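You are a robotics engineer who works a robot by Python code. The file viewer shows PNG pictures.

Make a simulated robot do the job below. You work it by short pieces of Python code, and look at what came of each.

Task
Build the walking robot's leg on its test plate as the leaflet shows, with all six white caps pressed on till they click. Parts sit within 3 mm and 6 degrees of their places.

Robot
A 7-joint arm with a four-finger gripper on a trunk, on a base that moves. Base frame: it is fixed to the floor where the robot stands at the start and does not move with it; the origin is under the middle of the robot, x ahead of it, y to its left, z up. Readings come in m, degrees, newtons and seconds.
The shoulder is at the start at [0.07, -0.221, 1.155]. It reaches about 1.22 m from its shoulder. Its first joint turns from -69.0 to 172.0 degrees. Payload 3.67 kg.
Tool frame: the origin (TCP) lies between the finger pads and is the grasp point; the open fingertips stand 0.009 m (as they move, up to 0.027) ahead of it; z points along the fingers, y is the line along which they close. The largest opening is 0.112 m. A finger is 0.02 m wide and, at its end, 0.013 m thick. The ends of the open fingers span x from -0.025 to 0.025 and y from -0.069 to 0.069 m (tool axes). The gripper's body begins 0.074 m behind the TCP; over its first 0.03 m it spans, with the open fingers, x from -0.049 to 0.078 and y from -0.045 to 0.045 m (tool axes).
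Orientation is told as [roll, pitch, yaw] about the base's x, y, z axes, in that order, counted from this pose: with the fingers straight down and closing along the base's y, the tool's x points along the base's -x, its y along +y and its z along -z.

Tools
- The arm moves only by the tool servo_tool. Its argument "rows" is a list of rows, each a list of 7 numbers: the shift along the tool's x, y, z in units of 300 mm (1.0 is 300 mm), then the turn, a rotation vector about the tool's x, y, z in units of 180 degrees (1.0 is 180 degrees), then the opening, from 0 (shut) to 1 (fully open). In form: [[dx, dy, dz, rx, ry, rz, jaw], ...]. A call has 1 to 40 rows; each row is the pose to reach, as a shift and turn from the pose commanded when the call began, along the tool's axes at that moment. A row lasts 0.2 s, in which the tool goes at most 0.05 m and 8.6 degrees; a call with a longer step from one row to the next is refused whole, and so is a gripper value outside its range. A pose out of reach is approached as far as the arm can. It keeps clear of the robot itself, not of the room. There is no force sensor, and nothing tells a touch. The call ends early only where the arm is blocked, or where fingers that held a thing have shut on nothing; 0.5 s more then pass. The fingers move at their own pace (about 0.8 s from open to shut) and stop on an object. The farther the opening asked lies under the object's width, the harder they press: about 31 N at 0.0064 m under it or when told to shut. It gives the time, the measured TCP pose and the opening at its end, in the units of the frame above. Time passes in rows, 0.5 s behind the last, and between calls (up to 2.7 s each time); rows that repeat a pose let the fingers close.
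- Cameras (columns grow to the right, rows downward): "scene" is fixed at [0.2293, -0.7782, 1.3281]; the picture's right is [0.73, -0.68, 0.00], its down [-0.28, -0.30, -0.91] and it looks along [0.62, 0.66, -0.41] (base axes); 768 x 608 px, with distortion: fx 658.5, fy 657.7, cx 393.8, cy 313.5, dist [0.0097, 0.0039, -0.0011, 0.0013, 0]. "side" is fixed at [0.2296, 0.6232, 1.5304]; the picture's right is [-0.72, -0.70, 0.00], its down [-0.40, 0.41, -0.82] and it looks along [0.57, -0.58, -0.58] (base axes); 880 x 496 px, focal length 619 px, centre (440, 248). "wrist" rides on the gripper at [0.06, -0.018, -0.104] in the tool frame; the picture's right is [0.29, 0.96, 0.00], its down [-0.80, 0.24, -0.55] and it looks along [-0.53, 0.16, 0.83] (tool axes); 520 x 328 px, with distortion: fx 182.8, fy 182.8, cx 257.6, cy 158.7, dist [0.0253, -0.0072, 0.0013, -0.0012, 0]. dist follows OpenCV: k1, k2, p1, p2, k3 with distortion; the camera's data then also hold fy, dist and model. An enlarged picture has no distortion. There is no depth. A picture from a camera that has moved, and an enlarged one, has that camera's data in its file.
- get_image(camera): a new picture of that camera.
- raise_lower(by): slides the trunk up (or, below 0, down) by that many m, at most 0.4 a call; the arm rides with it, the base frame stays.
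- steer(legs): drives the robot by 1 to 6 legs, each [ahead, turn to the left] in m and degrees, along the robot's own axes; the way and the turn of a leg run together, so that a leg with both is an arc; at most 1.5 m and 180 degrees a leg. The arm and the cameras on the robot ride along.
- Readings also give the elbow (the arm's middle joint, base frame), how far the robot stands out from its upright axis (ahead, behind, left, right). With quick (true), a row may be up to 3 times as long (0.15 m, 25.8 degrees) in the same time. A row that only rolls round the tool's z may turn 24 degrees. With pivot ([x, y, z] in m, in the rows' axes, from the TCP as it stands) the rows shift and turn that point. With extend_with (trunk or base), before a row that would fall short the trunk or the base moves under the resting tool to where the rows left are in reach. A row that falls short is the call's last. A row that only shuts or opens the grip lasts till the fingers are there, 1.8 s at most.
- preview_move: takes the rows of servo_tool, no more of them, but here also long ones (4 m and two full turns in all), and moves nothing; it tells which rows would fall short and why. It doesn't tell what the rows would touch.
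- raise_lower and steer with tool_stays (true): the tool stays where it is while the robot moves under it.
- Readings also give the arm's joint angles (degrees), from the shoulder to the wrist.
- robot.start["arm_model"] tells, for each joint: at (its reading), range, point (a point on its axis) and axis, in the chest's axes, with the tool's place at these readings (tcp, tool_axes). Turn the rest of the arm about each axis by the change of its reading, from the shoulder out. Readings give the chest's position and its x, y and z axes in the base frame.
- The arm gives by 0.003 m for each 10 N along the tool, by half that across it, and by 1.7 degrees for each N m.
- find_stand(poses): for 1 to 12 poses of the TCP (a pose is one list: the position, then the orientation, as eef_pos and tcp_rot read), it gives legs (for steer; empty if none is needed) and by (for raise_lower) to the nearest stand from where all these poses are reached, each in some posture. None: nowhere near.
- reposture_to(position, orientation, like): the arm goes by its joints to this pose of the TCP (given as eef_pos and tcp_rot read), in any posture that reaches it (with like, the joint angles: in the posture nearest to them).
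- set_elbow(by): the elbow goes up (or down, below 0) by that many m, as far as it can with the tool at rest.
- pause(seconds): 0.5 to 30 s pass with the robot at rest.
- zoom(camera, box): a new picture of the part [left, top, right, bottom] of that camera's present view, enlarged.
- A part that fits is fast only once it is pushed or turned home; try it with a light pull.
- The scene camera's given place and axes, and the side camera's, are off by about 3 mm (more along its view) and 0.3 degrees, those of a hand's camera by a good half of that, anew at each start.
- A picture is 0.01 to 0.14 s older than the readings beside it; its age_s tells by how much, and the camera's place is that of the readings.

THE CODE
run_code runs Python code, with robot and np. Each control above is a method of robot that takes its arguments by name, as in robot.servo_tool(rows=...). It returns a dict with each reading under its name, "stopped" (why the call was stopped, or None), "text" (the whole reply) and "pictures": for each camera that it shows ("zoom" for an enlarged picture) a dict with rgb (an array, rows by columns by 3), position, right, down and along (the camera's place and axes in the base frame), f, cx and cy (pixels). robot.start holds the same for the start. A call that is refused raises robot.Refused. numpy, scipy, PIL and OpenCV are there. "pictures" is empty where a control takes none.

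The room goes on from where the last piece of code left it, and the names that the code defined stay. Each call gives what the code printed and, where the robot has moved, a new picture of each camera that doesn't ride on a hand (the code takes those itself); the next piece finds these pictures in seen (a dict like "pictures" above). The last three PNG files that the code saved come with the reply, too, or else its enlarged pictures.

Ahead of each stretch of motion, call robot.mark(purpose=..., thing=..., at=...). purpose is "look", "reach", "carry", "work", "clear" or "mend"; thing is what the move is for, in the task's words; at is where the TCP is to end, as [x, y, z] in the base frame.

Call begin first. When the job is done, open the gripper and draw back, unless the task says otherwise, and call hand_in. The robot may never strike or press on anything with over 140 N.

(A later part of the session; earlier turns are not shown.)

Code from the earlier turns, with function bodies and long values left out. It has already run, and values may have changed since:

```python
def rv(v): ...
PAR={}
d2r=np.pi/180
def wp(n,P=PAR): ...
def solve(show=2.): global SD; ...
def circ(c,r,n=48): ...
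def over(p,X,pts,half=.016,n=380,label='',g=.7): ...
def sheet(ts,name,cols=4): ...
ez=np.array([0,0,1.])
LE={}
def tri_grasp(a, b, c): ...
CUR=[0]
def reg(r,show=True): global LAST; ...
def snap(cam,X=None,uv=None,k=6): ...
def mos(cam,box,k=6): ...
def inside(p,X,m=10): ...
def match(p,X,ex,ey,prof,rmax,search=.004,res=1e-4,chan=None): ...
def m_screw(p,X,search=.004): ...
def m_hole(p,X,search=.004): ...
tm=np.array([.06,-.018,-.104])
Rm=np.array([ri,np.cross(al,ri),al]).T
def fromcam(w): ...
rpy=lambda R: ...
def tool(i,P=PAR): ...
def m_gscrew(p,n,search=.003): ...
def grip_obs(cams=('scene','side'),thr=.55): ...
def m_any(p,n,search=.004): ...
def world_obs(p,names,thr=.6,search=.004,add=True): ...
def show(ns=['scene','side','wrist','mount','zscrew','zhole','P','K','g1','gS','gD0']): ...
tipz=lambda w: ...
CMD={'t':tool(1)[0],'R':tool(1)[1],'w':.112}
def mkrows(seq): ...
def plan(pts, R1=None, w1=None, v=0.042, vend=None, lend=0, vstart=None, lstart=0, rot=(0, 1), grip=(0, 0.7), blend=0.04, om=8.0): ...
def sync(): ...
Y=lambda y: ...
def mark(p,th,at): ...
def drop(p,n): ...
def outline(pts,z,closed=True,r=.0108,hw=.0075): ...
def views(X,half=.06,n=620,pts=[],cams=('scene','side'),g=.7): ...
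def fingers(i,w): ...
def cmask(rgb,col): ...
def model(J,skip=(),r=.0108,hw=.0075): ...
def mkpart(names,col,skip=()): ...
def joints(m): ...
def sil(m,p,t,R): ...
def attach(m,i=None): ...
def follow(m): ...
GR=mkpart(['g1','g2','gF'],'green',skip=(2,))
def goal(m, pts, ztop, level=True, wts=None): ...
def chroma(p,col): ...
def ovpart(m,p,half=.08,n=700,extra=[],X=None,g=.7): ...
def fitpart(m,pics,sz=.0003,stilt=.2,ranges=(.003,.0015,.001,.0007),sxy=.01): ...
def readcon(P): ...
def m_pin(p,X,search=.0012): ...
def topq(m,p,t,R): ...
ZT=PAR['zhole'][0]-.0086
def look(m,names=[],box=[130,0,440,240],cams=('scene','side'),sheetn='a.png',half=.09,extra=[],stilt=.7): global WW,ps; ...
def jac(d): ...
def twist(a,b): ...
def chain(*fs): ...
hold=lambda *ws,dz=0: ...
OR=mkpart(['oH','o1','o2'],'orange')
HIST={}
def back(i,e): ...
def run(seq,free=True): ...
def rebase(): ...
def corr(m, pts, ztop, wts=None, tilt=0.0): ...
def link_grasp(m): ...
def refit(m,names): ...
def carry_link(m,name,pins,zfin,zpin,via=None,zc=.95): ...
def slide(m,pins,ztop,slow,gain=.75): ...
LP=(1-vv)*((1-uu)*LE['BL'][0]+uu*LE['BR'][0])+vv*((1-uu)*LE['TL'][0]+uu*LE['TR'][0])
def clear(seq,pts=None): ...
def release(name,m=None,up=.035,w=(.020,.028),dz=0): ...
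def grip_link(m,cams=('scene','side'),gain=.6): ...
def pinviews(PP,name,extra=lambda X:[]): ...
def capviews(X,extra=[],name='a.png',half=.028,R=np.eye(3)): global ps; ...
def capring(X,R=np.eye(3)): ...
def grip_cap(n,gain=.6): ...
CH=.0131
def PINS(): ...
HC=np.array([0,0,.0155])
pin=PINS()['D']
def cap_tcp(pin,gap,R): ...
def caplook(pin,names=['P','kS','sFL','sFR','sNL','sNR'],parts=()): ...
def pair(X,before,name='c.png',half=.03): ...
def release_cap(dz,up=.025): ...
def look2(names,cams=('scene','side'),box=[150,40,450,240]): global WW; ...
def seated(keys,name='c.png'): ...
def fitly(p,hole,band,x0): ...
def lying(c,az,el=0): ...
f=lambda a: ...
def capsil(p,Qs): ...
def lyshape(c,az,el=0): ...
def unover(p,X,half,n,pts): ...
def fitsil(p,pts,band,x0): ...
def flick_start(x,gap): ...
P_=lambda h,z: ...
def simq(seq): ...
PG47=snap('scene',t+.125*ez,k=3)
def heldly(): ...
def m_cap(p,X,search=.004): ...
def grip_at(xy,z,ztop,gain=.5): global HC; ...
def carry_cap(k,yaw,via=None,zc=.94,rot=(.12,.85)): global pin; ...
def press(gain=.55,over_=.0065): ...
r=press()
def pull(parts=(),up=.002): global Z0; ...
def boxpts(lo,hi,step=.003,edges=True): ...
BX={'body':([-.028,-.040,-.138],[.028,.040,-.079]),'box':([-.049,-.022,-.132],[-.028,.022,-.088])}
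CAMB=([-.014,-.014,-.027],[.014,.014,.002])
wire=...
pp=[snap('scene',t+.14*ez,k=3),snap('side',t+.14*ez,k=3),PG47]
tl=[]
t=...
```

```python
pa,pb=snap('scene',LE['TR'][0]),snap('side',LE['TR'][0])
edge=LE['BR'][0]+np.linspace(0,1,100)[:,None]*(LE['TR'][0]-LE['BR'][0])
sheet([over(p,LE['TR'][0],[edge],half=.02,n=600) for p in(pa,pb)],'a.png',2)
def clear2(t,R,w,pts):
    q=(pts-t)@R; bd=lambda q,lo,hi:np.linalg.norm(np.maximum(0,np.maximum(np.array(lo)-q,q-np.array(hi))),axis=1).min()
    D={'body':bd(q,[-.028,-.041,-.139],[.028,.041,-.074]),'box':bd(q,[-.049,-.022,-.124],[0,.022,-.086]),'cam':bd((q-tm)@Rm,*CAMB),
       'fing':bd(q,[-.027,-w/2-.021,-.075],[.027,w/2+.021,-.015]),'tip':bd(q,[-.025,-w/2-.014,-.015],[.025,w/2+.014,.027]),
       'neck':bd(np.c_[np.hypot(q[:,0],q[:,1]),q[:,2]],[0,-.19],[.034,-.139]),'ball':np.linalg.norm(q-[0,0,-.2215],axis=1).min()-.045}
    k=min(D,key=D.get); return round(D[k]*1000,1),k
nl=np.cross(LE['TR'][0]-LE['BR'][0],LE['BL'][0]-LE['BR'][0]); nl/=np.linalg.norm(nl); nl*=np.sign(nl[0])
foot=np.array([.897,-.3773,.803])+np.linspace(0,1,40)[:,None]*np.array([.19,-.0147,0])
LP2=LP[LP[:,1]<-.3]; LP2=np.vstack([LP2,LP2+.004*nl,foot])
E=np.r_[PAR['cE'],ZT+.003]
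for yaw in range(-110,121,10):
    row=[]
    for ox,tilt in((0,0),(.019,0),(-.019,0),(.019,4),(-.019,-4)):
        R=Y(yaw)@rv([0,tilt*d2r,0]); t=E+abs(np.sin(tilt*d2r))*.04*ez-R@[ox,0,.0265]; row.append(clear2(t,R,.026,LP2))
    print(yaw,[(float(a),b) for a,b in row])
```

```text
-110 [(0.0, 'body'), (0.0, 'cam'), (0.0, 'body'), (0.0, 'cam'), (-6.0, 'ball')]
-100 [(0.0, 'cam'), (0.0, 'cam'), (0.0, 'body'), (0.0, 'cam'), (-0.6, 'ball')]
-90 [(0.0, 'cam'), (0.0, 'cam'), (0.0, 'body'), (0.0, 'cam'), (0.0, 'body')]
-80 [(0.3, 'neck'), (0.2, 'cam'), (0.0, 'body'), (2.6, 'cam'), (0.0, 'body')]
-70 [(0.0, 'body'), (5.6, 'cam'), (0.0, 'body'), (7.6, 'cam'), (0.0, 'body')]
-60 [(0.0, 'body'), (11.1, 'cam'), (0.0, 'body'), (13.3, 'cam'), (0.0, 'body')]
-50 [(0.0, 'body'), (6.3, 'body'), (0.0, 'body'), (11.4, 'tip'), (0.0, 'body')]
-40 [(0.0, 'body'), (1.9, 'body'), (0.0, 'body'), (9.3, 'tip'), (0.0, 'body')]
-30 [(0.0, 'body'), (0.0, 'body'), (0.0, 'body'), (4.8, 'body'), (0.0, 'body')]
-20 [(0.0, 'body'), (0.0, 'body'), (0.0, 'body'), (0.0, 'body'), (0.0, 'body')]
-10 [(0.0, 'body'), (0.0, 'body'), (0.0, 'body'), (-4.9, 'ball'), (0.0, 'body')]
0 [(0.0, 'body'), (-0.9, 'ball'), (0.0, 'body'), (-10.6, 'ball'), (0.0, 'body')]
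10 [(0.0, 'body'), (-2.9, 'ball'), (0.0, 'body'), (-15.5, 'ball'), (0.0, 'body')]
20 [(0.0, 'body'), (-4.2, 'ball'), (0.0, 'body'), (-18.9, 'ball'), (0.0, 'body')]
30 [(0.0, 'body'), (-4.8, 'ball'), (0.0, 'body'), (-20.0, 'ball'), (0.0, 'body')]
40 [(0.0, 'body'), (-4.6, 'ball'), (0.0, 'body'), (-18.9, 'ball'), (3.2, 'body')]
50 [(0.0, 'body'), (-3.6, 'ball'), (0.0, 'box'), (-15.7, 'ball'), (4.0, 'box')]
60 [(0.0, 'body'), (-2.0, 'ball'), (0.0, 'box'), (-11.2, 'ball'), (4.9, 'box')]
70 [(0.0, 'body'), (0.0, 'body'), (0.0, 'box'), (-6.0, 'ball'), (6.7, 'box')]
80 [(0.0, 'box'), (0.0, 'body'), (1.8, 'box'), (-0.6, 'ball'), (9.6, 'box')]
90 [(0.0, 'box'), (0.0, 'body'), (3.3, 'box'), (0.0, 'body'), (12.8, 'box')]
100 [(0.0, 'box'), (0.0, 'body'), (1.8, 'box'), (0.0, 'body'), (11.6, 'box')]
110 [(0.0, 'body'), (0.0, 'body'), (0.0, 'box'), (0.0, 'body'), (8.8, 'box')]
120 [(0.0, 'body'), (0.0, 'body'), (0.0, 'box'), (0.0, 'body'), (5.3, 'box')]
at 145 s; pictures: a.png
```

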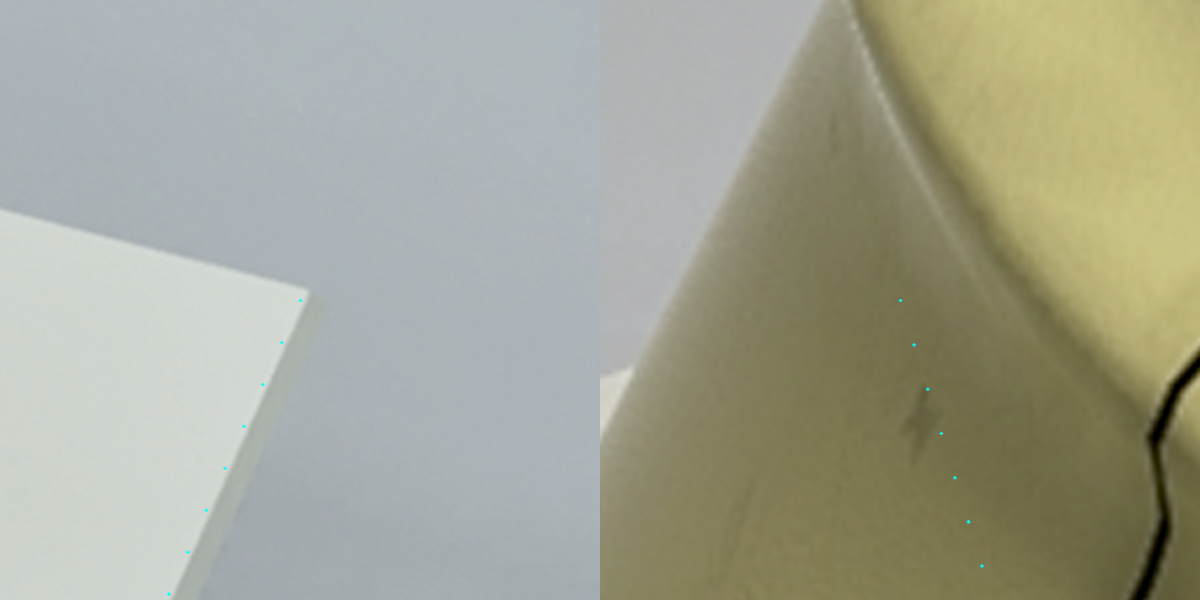

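View /workdir/runs/start0/a.png

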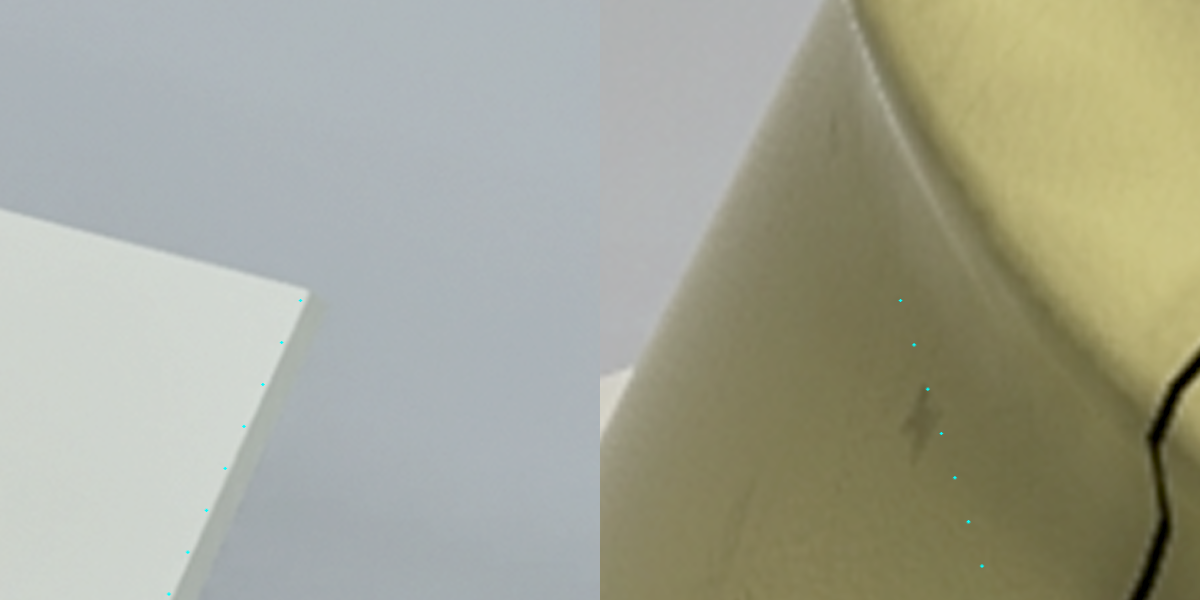

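```python
LP2=np.vstack([LP,LP+.004*nl])+[0,-.0004,0]; LP2=np.vstack([LP2,foot])
def clearp(sq):
    out=[]; prev=(CMD['t'],CMD['R'],CMD['w'])
    for k,(t,R,w) in enumerate(sq):
        for s in(.33,.66,1): out.append(clear2(prev[0]+s*(t-prev[0]),R,w,LP2)+(k,))
        prev=(t,R,w)
    return min(out)
release_cap(0)
RE=Y(-59); OX=.0195; tE=np.r_[PAR['cE'],ZT+.0025+tipz(.017)]-RE[:,0]*OX; c=CMD['t']
sq=plan([[c[0]+.003,c[1]-.015,.945],[.81,-.44,.93],tE+[-.01,-.022,.06],tE+[0,-.003,.03],tE+[0,-.001,.016]],RE,.027,v=.038,vend=.005,lend=.012,rot=(.1,.5),grip=(.1,.2),blend=.07)
cl=clearp(sq); print(cl,clear2(tE,RE,.027,LP2)); assert cl[0]>9
mark('reach','white cap',tE); r=run(sq); print(r['elbow'],r['chest axes'][2])
look2([],('scene',)); capviews(wp('cE'),extra=fingers(CUR[0],r['width'])[:1]); t,R=tool(CUR[0]); print('cap in tool',(R.T@(wp('cE')-t)*1000).round(1),clear2(t,R,r['width'],LP2))
refit(OR,'PAB'); refit(GR,'CDF'); seated('DP')
```

```text
pose 56 t 146.7 [0.7384, 0.0246, 0.9278] [-0.2, 0.1, -49.9] w 0.0295 q [146.1, -13.8, 2.4, 117.8, 21.3, -29.1, 51.6] chest [0.0852, 0.0278, 1.1542] stop None
  rows 5 cam-tool [0.739  0.0255 0.9282] [ -0.25   0.16 -49.91] minus aim mm [ 0.04  0.51 -0.26] [-0.04  0.29  0.09]
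rebase [ 0.01  0.21 -0.01] [-0.01  0.03 -0.  ]
(np.float64(5.6), 'body', 20) (np.float64(11.3), 'cam')
Traceback (most recent call last):
  File "code76", line 12, in <module>
    cl=clearp(sq); print(cl,clear2(tE,RE,.027,LP2)); assert cl[0]>9
                                                            ^^^^^^^
AssertionError
at 147 s; pictures: scene, side
```

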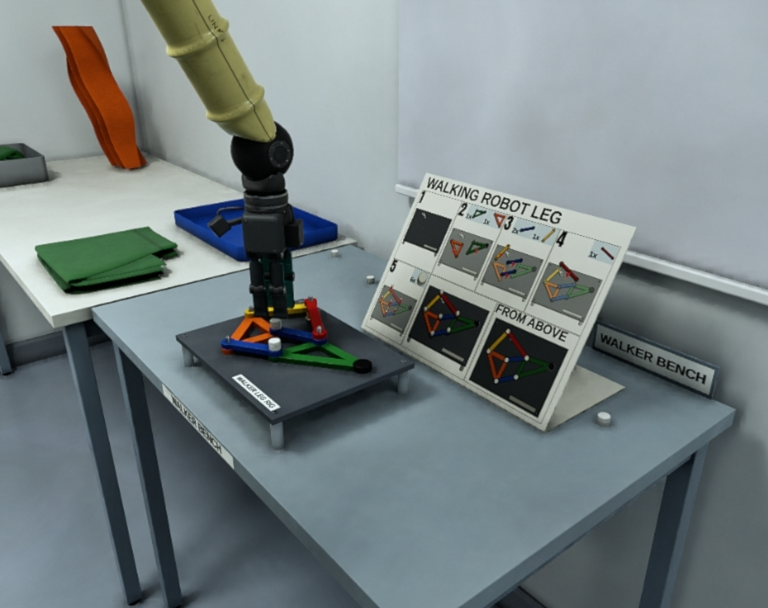

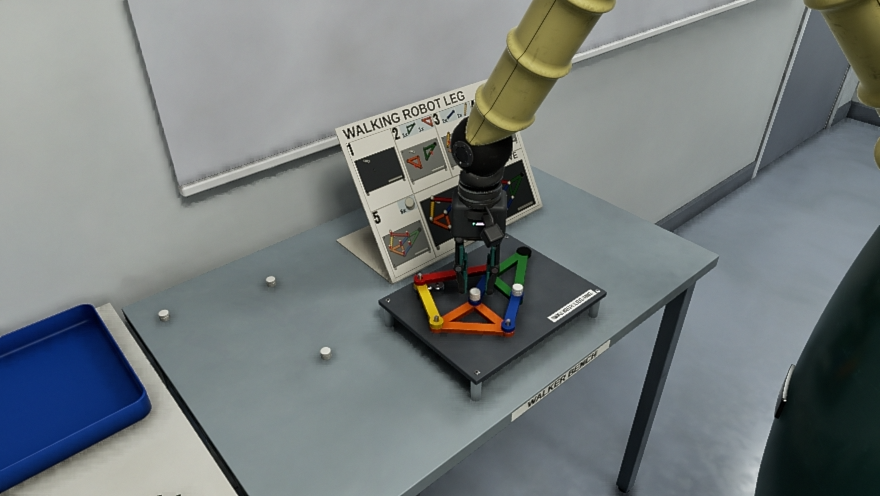

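```python
pre=tE-RE[:,0]*.018+.004*ez; c=CMD['t']
sq=plan([[c[0]+.003,c[1]-.015,.945],[.81,-.44,.93],pre+[-.006,-.016,.05],pre],RE,.029,v=.038,vend=.005,lend=.008,rot=(.1,.5),grip=(.1,.2),blend=.07)
cl=clearp(sq); print(cl,[clear2(pre+(tE-pre)*s,RE,.027,LP2) for s in(0,.5,.8,1)]); assert cl[0]>12
mark('reach','white cap',tE); r=run(sq); print(r['elbow'],r['chest axes'][2])
look2([],('scene',)); capviews(wp('cE'),extra=fingers(CUR[0],r['width'])[:1]); t,R=tool(CUR[0]); print('cap in tool',(R.T@(wp('cE')-t)*1000).round(1),clear2(t,R,r['width'],LP2))
refit(OR,'PAB'); refit(GR,'CDF'); seated('DP')
```

```text
(np.float64(12.8), 'cam', 22) [(np.float64(12.8), 'cam'), (np.float64(11.9), 'cam'), (np.float64(11.5), 'cam'), (np.float64(11.3), 'cam')]
pose 57 t 152.4 [0.9961, -0.4511, 0.834] [0.2, -0.1, -59.0] w 0.0295 q [120.2, 22.2, -19.9, 72.4, 9.3, -45.7, 34.4] chest [0.086, 0.0282, 1.1532] stop None
  rows 23 cam-tool [ 0.9965 -0.4512  0.8346] [  0.14  -0.2  -59.04] minus aim mm [ 0.23 -1.29  1.4 ] [-0.1  -0.23 -0.04]
[0.6571, -0.304, 1.3641] [0.0003, -0.0006, 1.0]

chi2 325.1 dof 844
tool [ 0.996 -0.451  0.834] [  0.17  -0.16 -59.03] minus aim [-0.19 -1.04  0.76]
cap in tool [38.3  0.6 20.4] (np.float64(13.9), 'cam')
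fit orange [ 0.07 -0.06 -0.08] [ 0.07  0.03 -0.05] [('scene', 170, 0.09, -0.07), ('side', 192, 0.14, -0.13)]
PAB [[-0.56, 0.28], [-0.3, 0.3], [-0.58, 0.69]] [0.8635 0.8633 0.8629]
fit green [ 0.07  0.04 -0.07] [-0.02 -0.02 -0.05] [('scene', 204, 0.09, -0.08), ('side', 184, 0.17, -0.17)]
CDF [[-0.78, 0.1], [-0.66, 0.64], [-1.48, 0.12]] [0.8635 0.863  0.863 ]
at 152 s; pictures: scene, side, b.png, a.png, c.png
```

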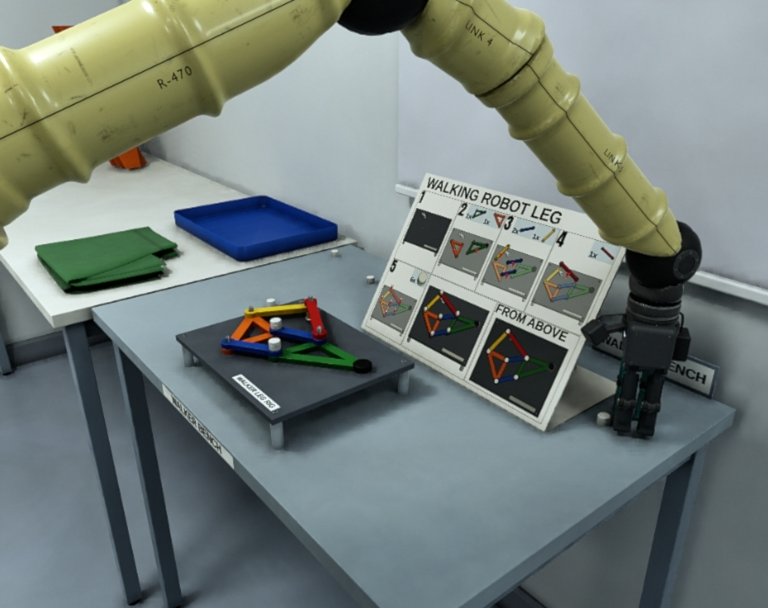

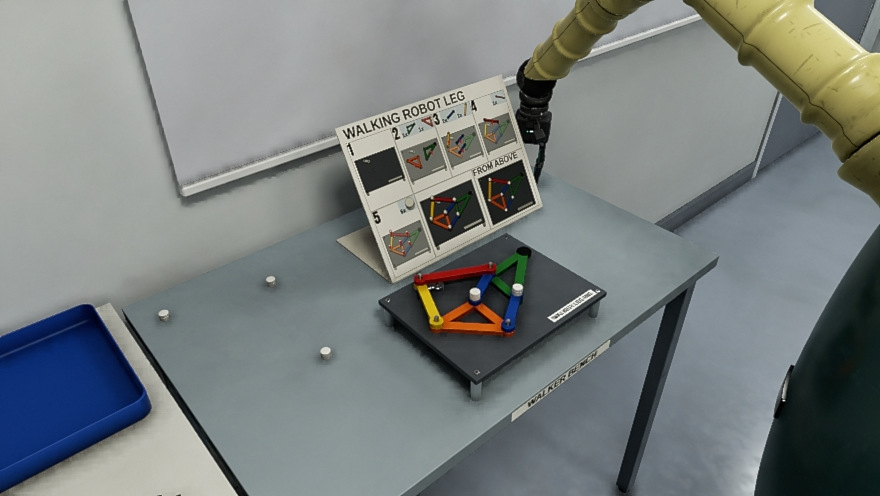

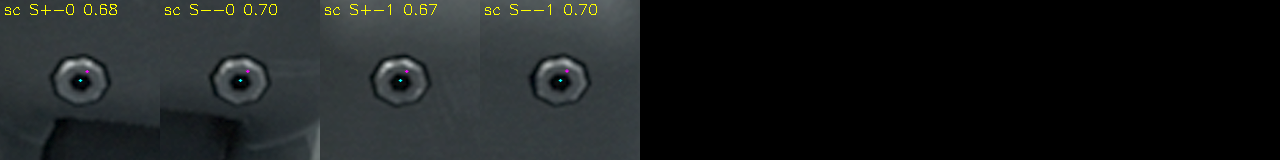

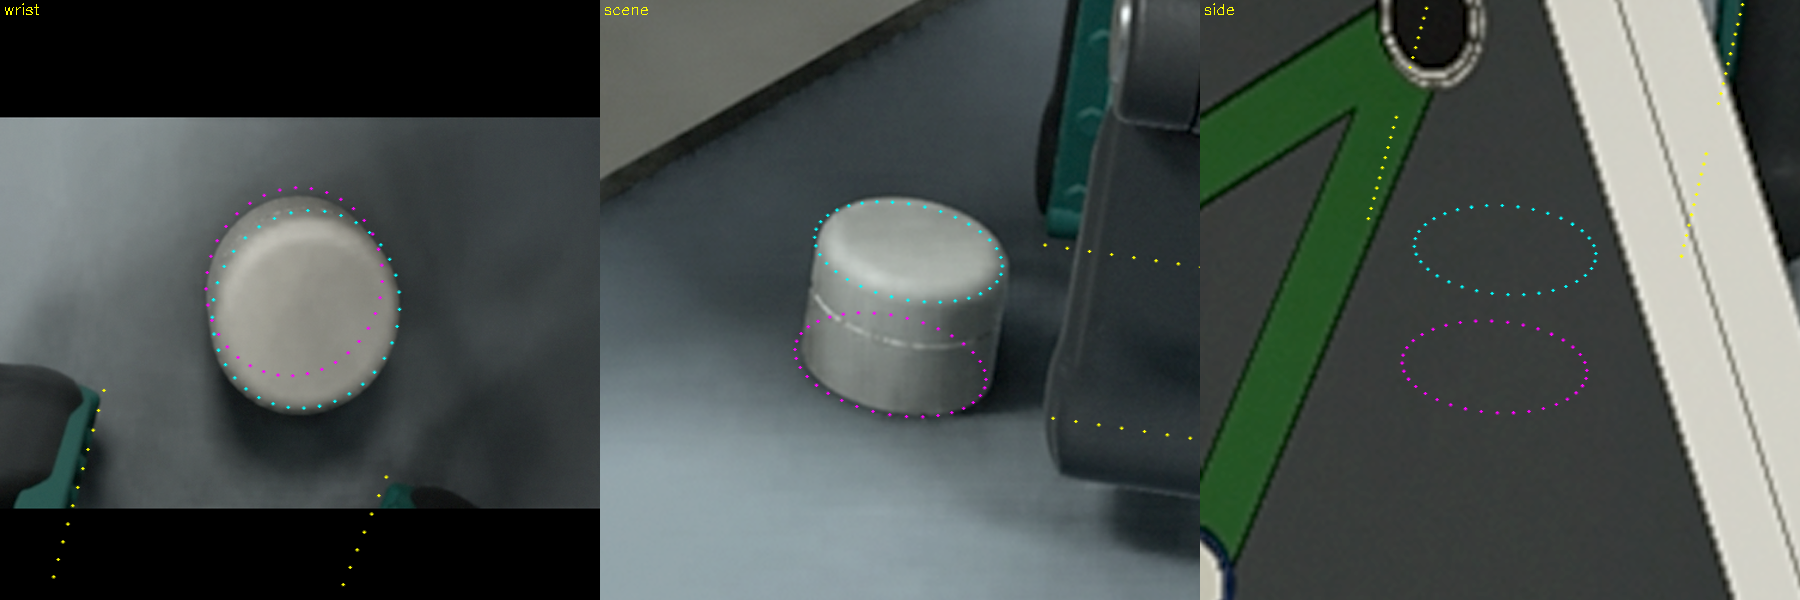

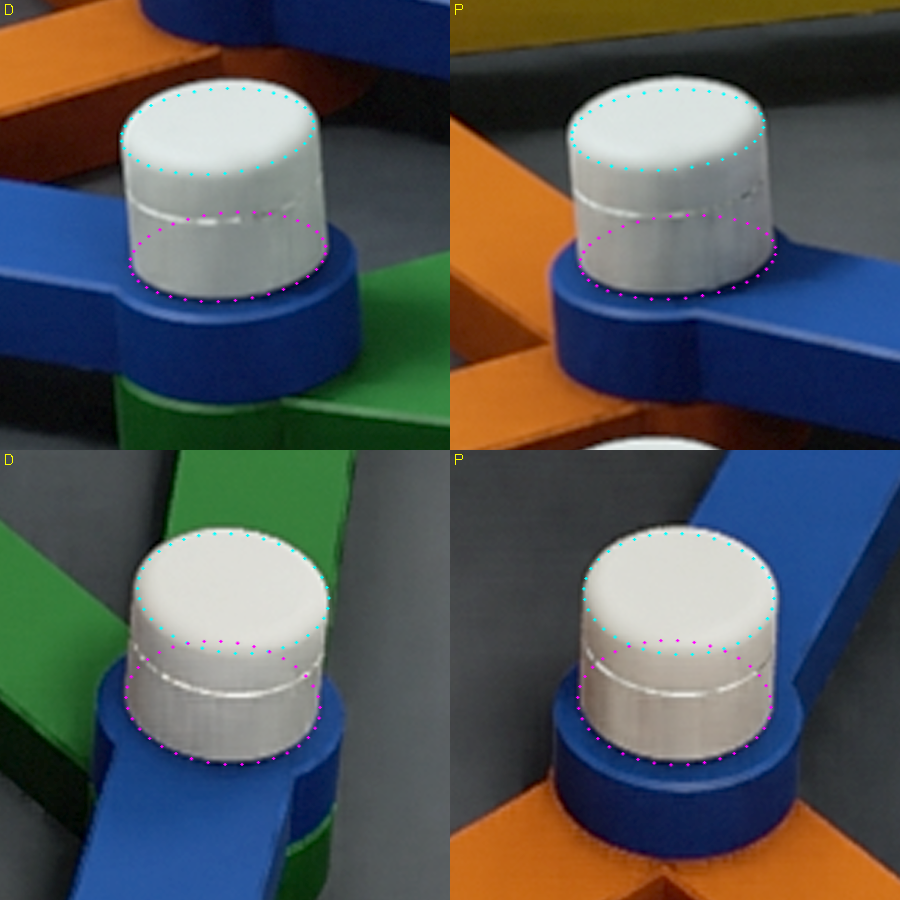

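```python
d=R@[.0186,.0004,0]; d[2]=-.0045
r=run(chain(lambda:plan([CMD['t']+d],w1=.025,v=.006),hold(.021,.017,.010,.010)),False)
look2([],('scene',)); t,R=tool(CUR[0]); HC=R.T@(wp('cE')-t)+[-.0005,0,-.0002]; print(HC*1000); HC[1]=0; capviews(t+R@HC); print(clear2(t,R,r['width'],LP2))
```

```text
pose 58 t 154.6 [0.9868, -0.435, 0.8303] [0.2, 0.0, -59.0] w 0.0169 q [121.0, 21.2, -19.7, 75.2, 9.6, -44.0, 34.9] chest [0.0861, 0.0281, 1.1532] stop None
  rows 8 cam-tool [ 0.9867 -0.435   0.8314] [  0.19  -0.07 -58.99] minus aim mm [-0.26 -1.24  2.67] [ 0.04 -0.2   0.01]

chi2 328.7 dof 858
tool [ 0.9864 -0.4347  0.8304] [  0.2   -0.04 -59.  ] minus aim [-0.64 -0.95  1.65]
[18.8125  0.6364 16.6463]
(np.float64(10.8), 'body')
at 155 s; pictures: scene, side, b.png, a.png
```

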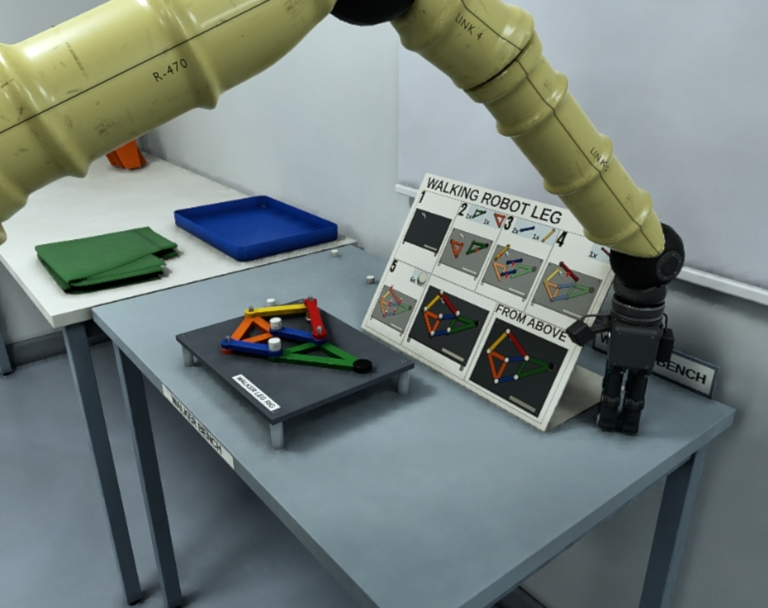

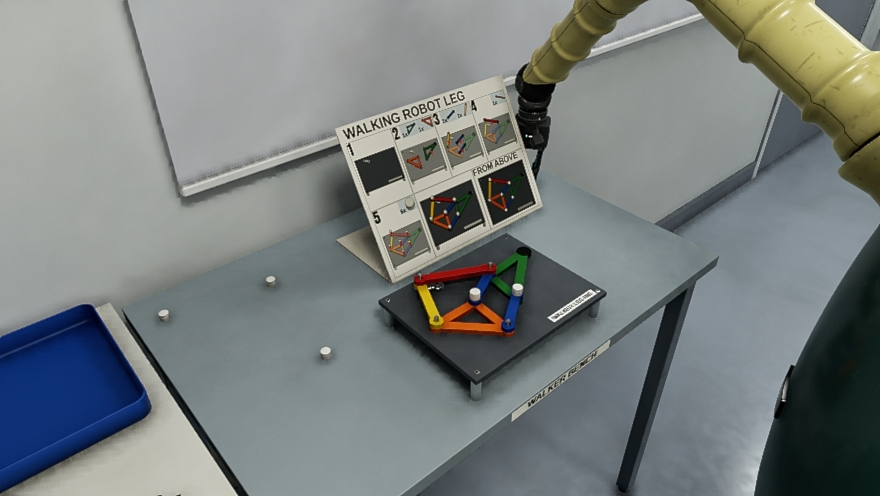

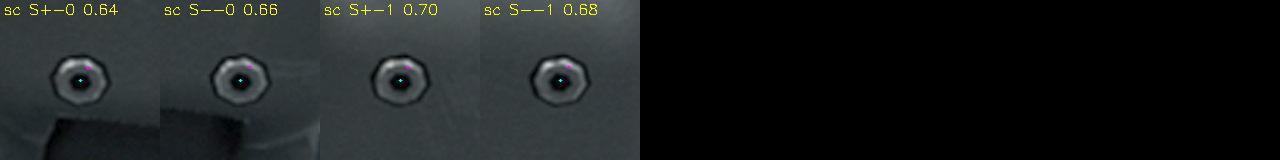

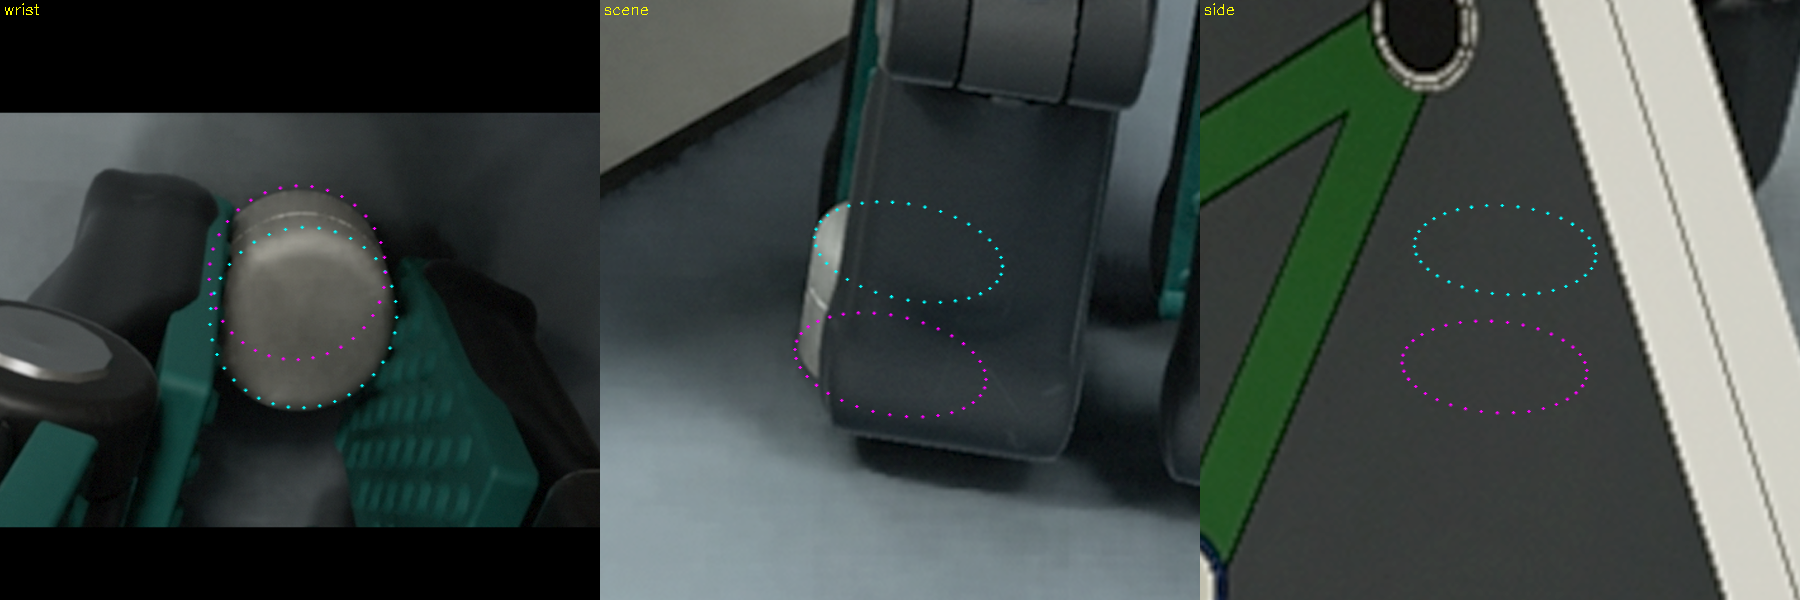

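```python
HC=np.array([.0186,0,.0165]); rebase(); pin=PINS()['B']; Rg=Y(-57); c=CMD['t']; th=cap_tcp(pin,.0028,Rg)
sq=plan([c-RE[:,0]*.012+.008*ez,c+[.008,-.035,.05],[.81,-.44,.93],[.69,-.15,.945],[th[0],th[1],.945],th],Rg,vstart=.006,lstart=.012,vend=.002,lend=.004,rot=(.4,.8),blend=.04)
cl=clearp(sq); print(cl); assert cl[0]>9.5
mark('carry','white cap',cap_tcp(pin,-.008,Rg)); r=run(sq); caplook(pin,parts=(GR,OR))
```

```text
rebase [ 0.04 -0.12  0.03] [-0.01 -0.02 -0.01]
(np.float64(11.2), 'cam', 0)
pose 59 t 160.5 [0.6683, 0.021, 0.9133] [-0.1, 0.1, -57.2] w 0.0169 q [148.8, -13.5, 6.1, 126.9, 22.7, -21.9, 58.8] chest [0.0859, 0.0294, 1.1544] stop None
  rows 25 cam-tool [0.6689 0.021  0.9126] [ -0.09   0.13 -57.08] minus aim mm [-0.31 -0.19 -0.43] [ 0.06  0.14 -0.08]
P 0.43 [-0.3 -3. ]; kS 0.38 [-0.96  0.95]; sFL 0.94 [-1.18 -0.39]; sNR 0.92 [0.15 0.23]; 
chi2 331.5 dof 868
tool [0.6689 0.0213 0.9131] [ -0.06   0.13 -57.14] minus aim [-0.3   0.1   0.12] [ 0.07  0.11 -0.14]
fit green [ 0.64 -0.39 -0.  ] [-0.    0.   -0.16] [('wrist', 79, 0.05, -0.03)]
fit orange [-0.35 -0.38  0.01] [-0.   -0.   -1.04] [('wrist', 128, 0.24, -0.16)]
cap bottom - pin top mm [-0.3   0.15  2.96]
at 161 s; pictures: scene, side, b.png, a.png
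```

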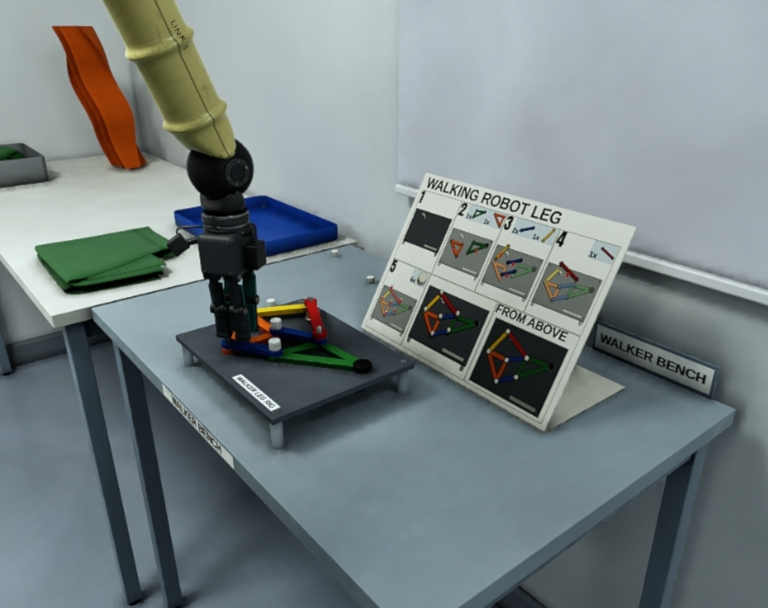

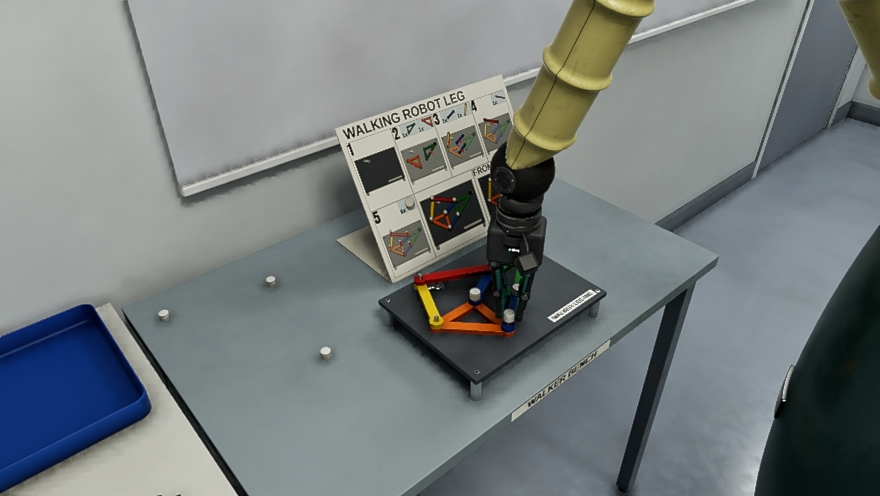

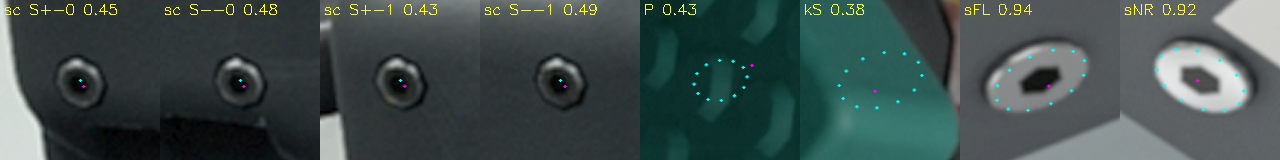

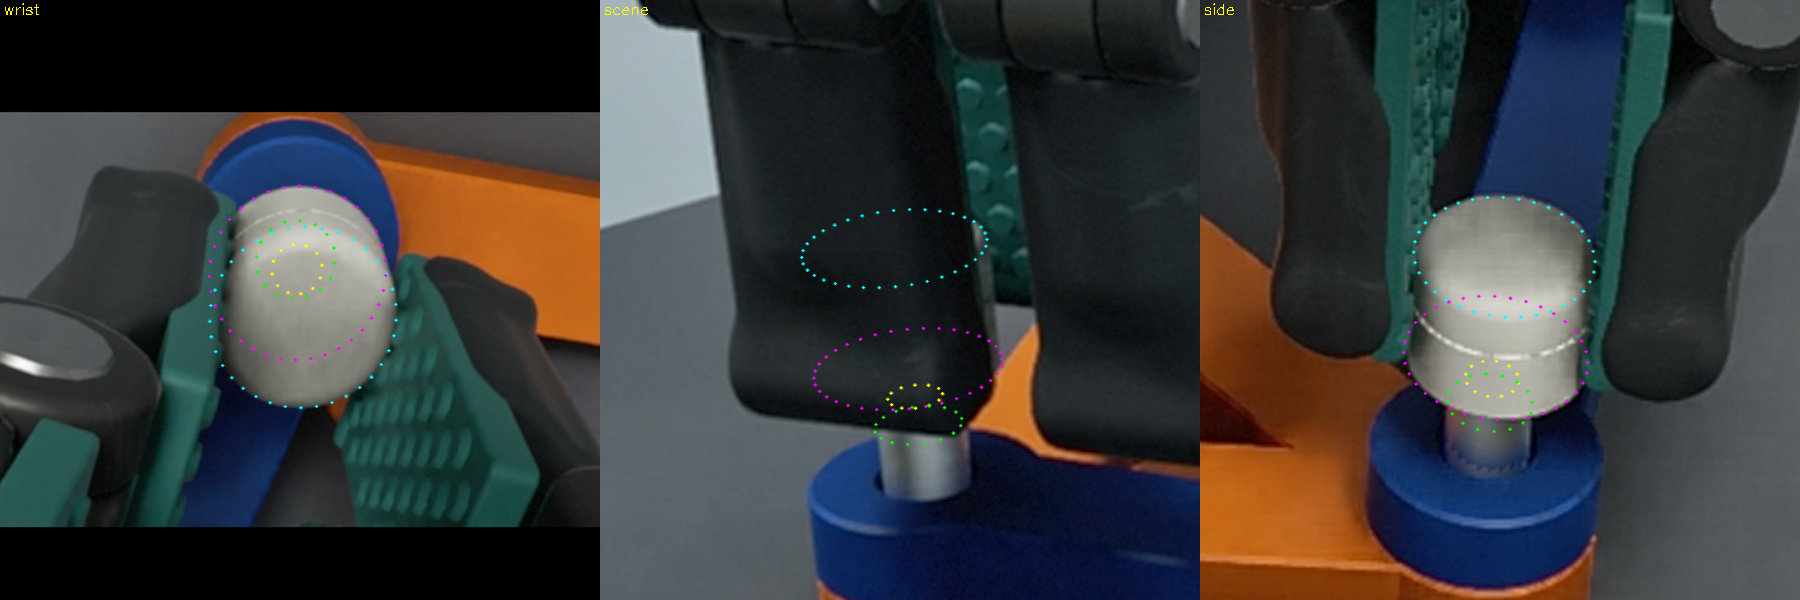

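```python
r=press(gain=.8,over_=.0055); caplook(pin,names=['sFL','sNR'])
```

```text
pose 60 t 161.9 [0.6693, 0.0205, 0.9015] [0.1, 0.4, -57.1] w 0.0171 q [147.3, -13.0, 6.1, 126.6, 22.9, -20.7, 58.5] chest [0.0844, 0.0269, 1.1543] stop None
  rows 6 cam-tool [0.6694 0.0215 0.9016] [  0.09   0.41 -57.03] minus aim mm [-0.01  0.47  5.01] [ 0.39  0.15 -0.03]
sFL 0.94 [-1.99  0.61]; sNR 0.93 [0.19 2.24]; 
chi2 339.0 dof 880
tool [0.6693 0.0206 0.9025] [  0.15   0.36 -57.07] minus aim [-0.11 -0.42  5.93] [ 0.38  0.07 -0.07]
cap bottom - pin top mm [ 0.13 -0.42 -7.62]
at 162 s; pictures: scene, side, b.png, a.png
```

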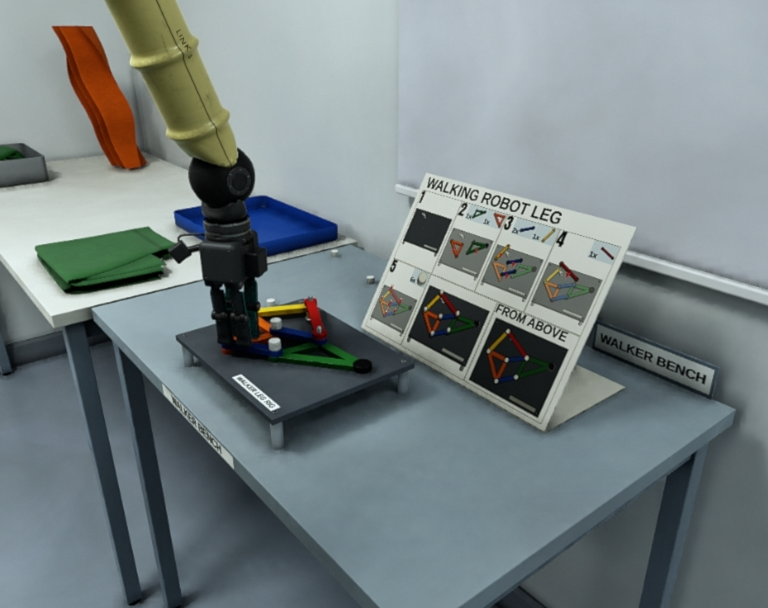

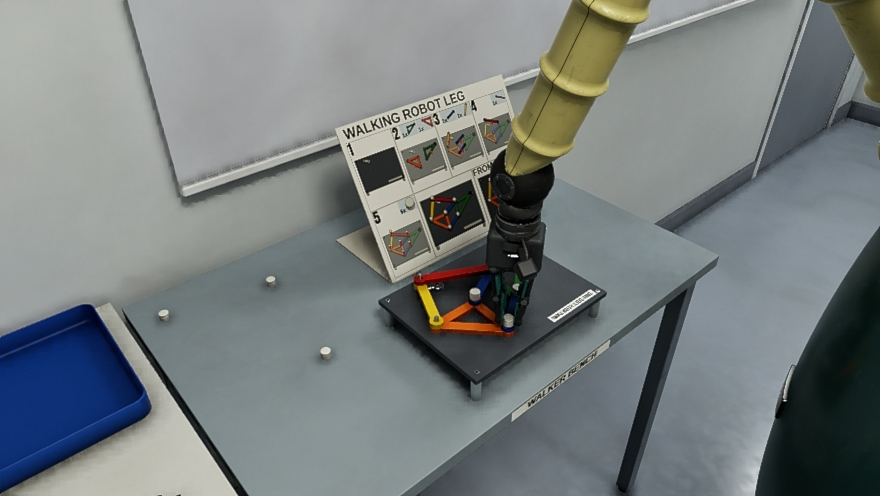

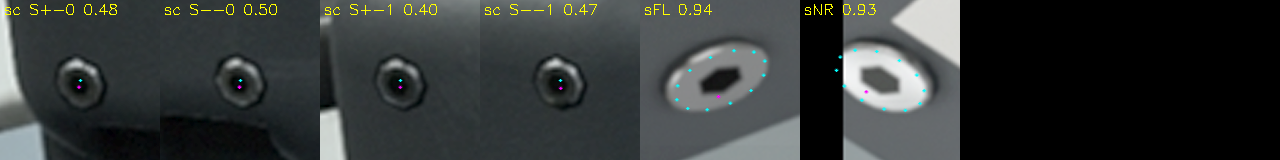

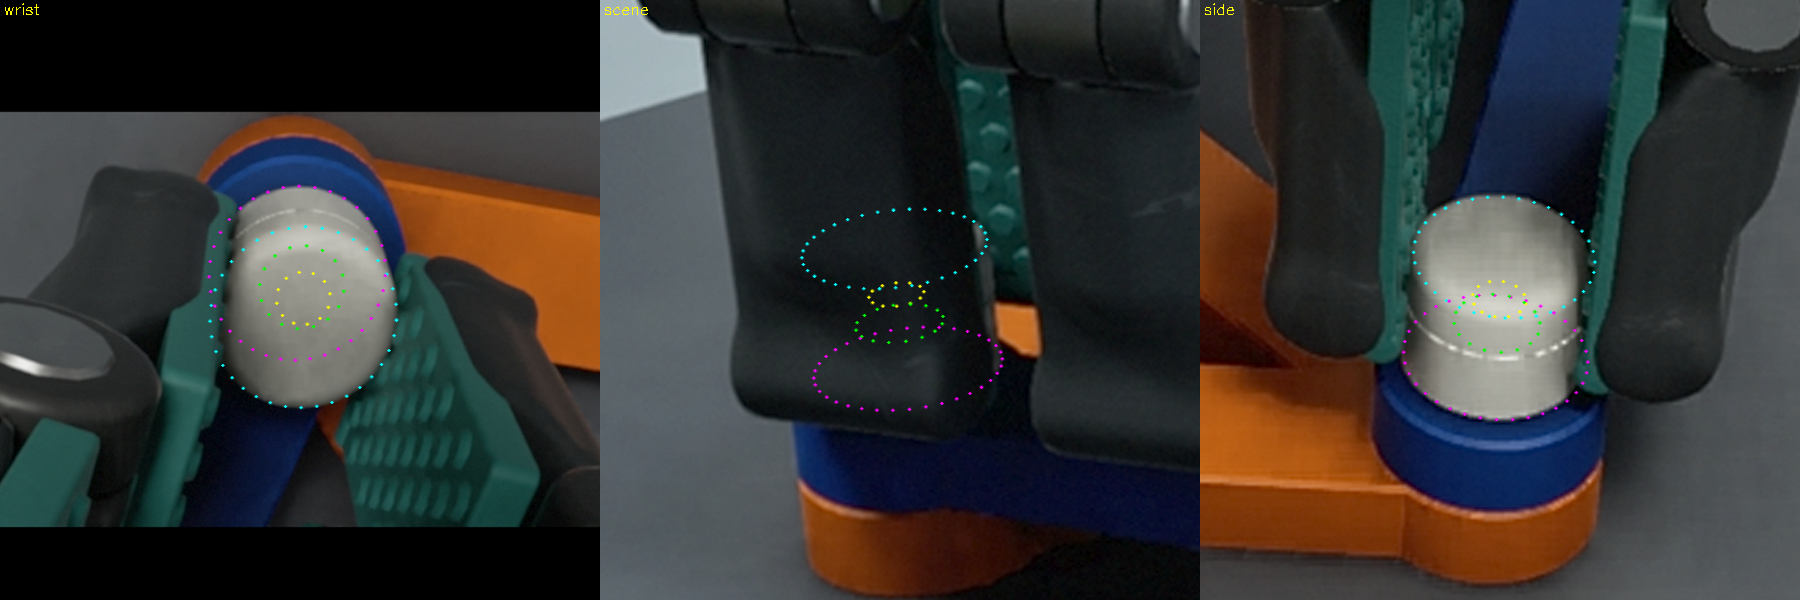

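```python
pull((OR,),up=.0016)
```

```text
fit orange [-0.05 -0.07 -0.07] [ 0.23 -0.37  0.35] [('scene', 67, 0.14, -0.12), ('side', 184, 0.16, -0.15)]
pose 61 t 162.8 [0.6709, 0.0199, 0.9023] [0.0, 0.0, -57.0] w 0.0171 q [147.5, -13.4, 6.1, 126.6, 22.9, -20.9, 58.6] chest [0.0851, 0.0275, 1.1555] stop None
  rows 3 cam-tool [0.6709 0.0208 0.902 ] [ -0.08   0.07 -57.04] minus aim mm [ 1.46 -0.24 -2.12] [ 0.01  0.1  -0.04]
chi2 343.1 dof 888
hand lift mm -0.24856201102563258
fit orange [ 0.62 -0.08 -0.06] [ 0.21 -0.24  0.05] [('scene', 67, 0.1, -0.1), ('side', 178, 0.19, -0.18)]
part lift mm [-0.03 -0.09  0.15]
at 163 s; pictures: scene, side, c.png
```

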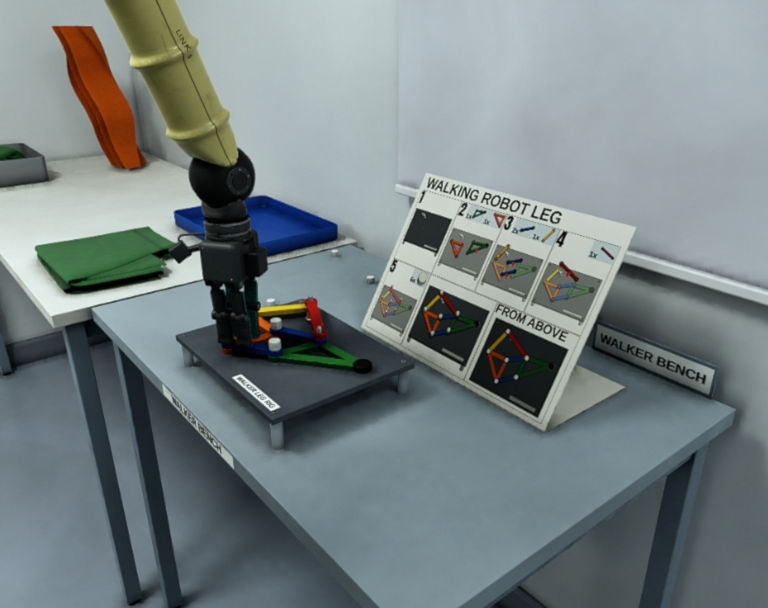

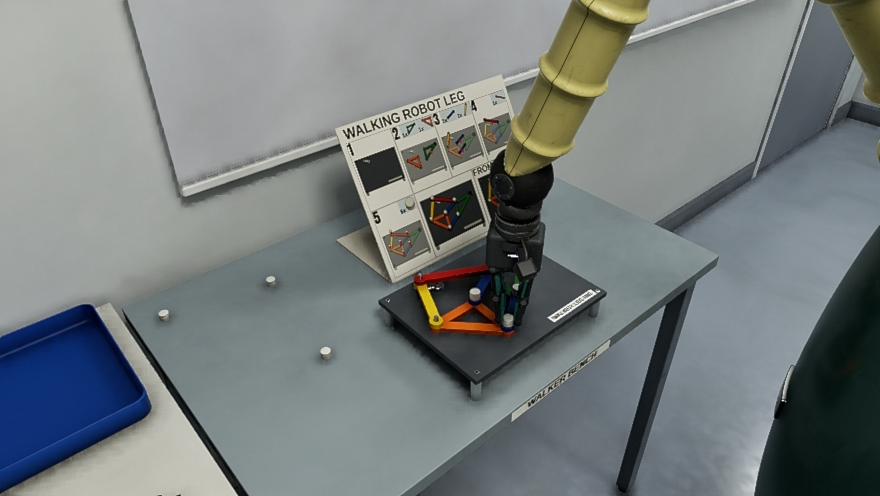

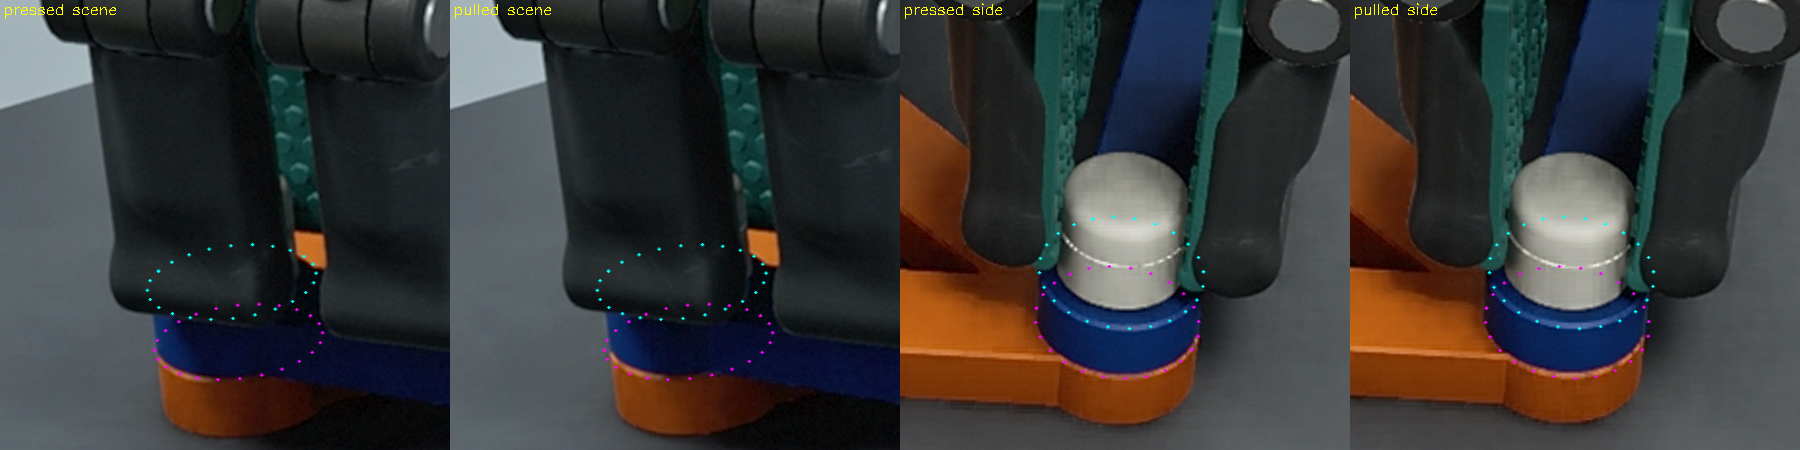

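```python
bef=[snap(c,pin) for c in('scene','side')]
mm=fitpart(dict(OR),[snap(c,OR['t']) for c in('scene','side')],sz=.003,stilt=2); print(joints(mm)); zb=joints(mm)[:,2]
print(fromcam(robot.get_image(camera='wrist')['pictures']['wrist'])[0],CMD['t'])
for i in HIST:
    if i>50: print(i,twist(HIST[i],tool(i)).round(2))
```

```text
fit orange [ 0.65 -0.06 -0.08] [ 0.18 -0.21  0.03] [('scene', 67, 0.11, -0.1), ('side', 181, 0.19, -0.18)]
[[0.7391 0.0259 0.8634]
 [0.746  0.1088 0.8635]
 [0.6597 0.0367 0.8626]]
[0.6709 0.0208 0.9022] [0.6694 0.0211 0.9041]
51 [-0.59  0.96  0.5   0.11  0.02 -0.02]
53 [ 0.05  1.17  0.45 -0.02 -0.02  0.05]
56 [-0.06  0.36 -0.29 -0.02  0.29  0.1 ]
57 [-0.17 -0.94  0.63 -0.05 -0.21 -0.02]
59 [-0.29  0.09  0.05  0.07  0.11 -0.14]
at 163 s; pictures: 1491_zoom.png, 1492_zoom.png, 1493_zoom.png
```

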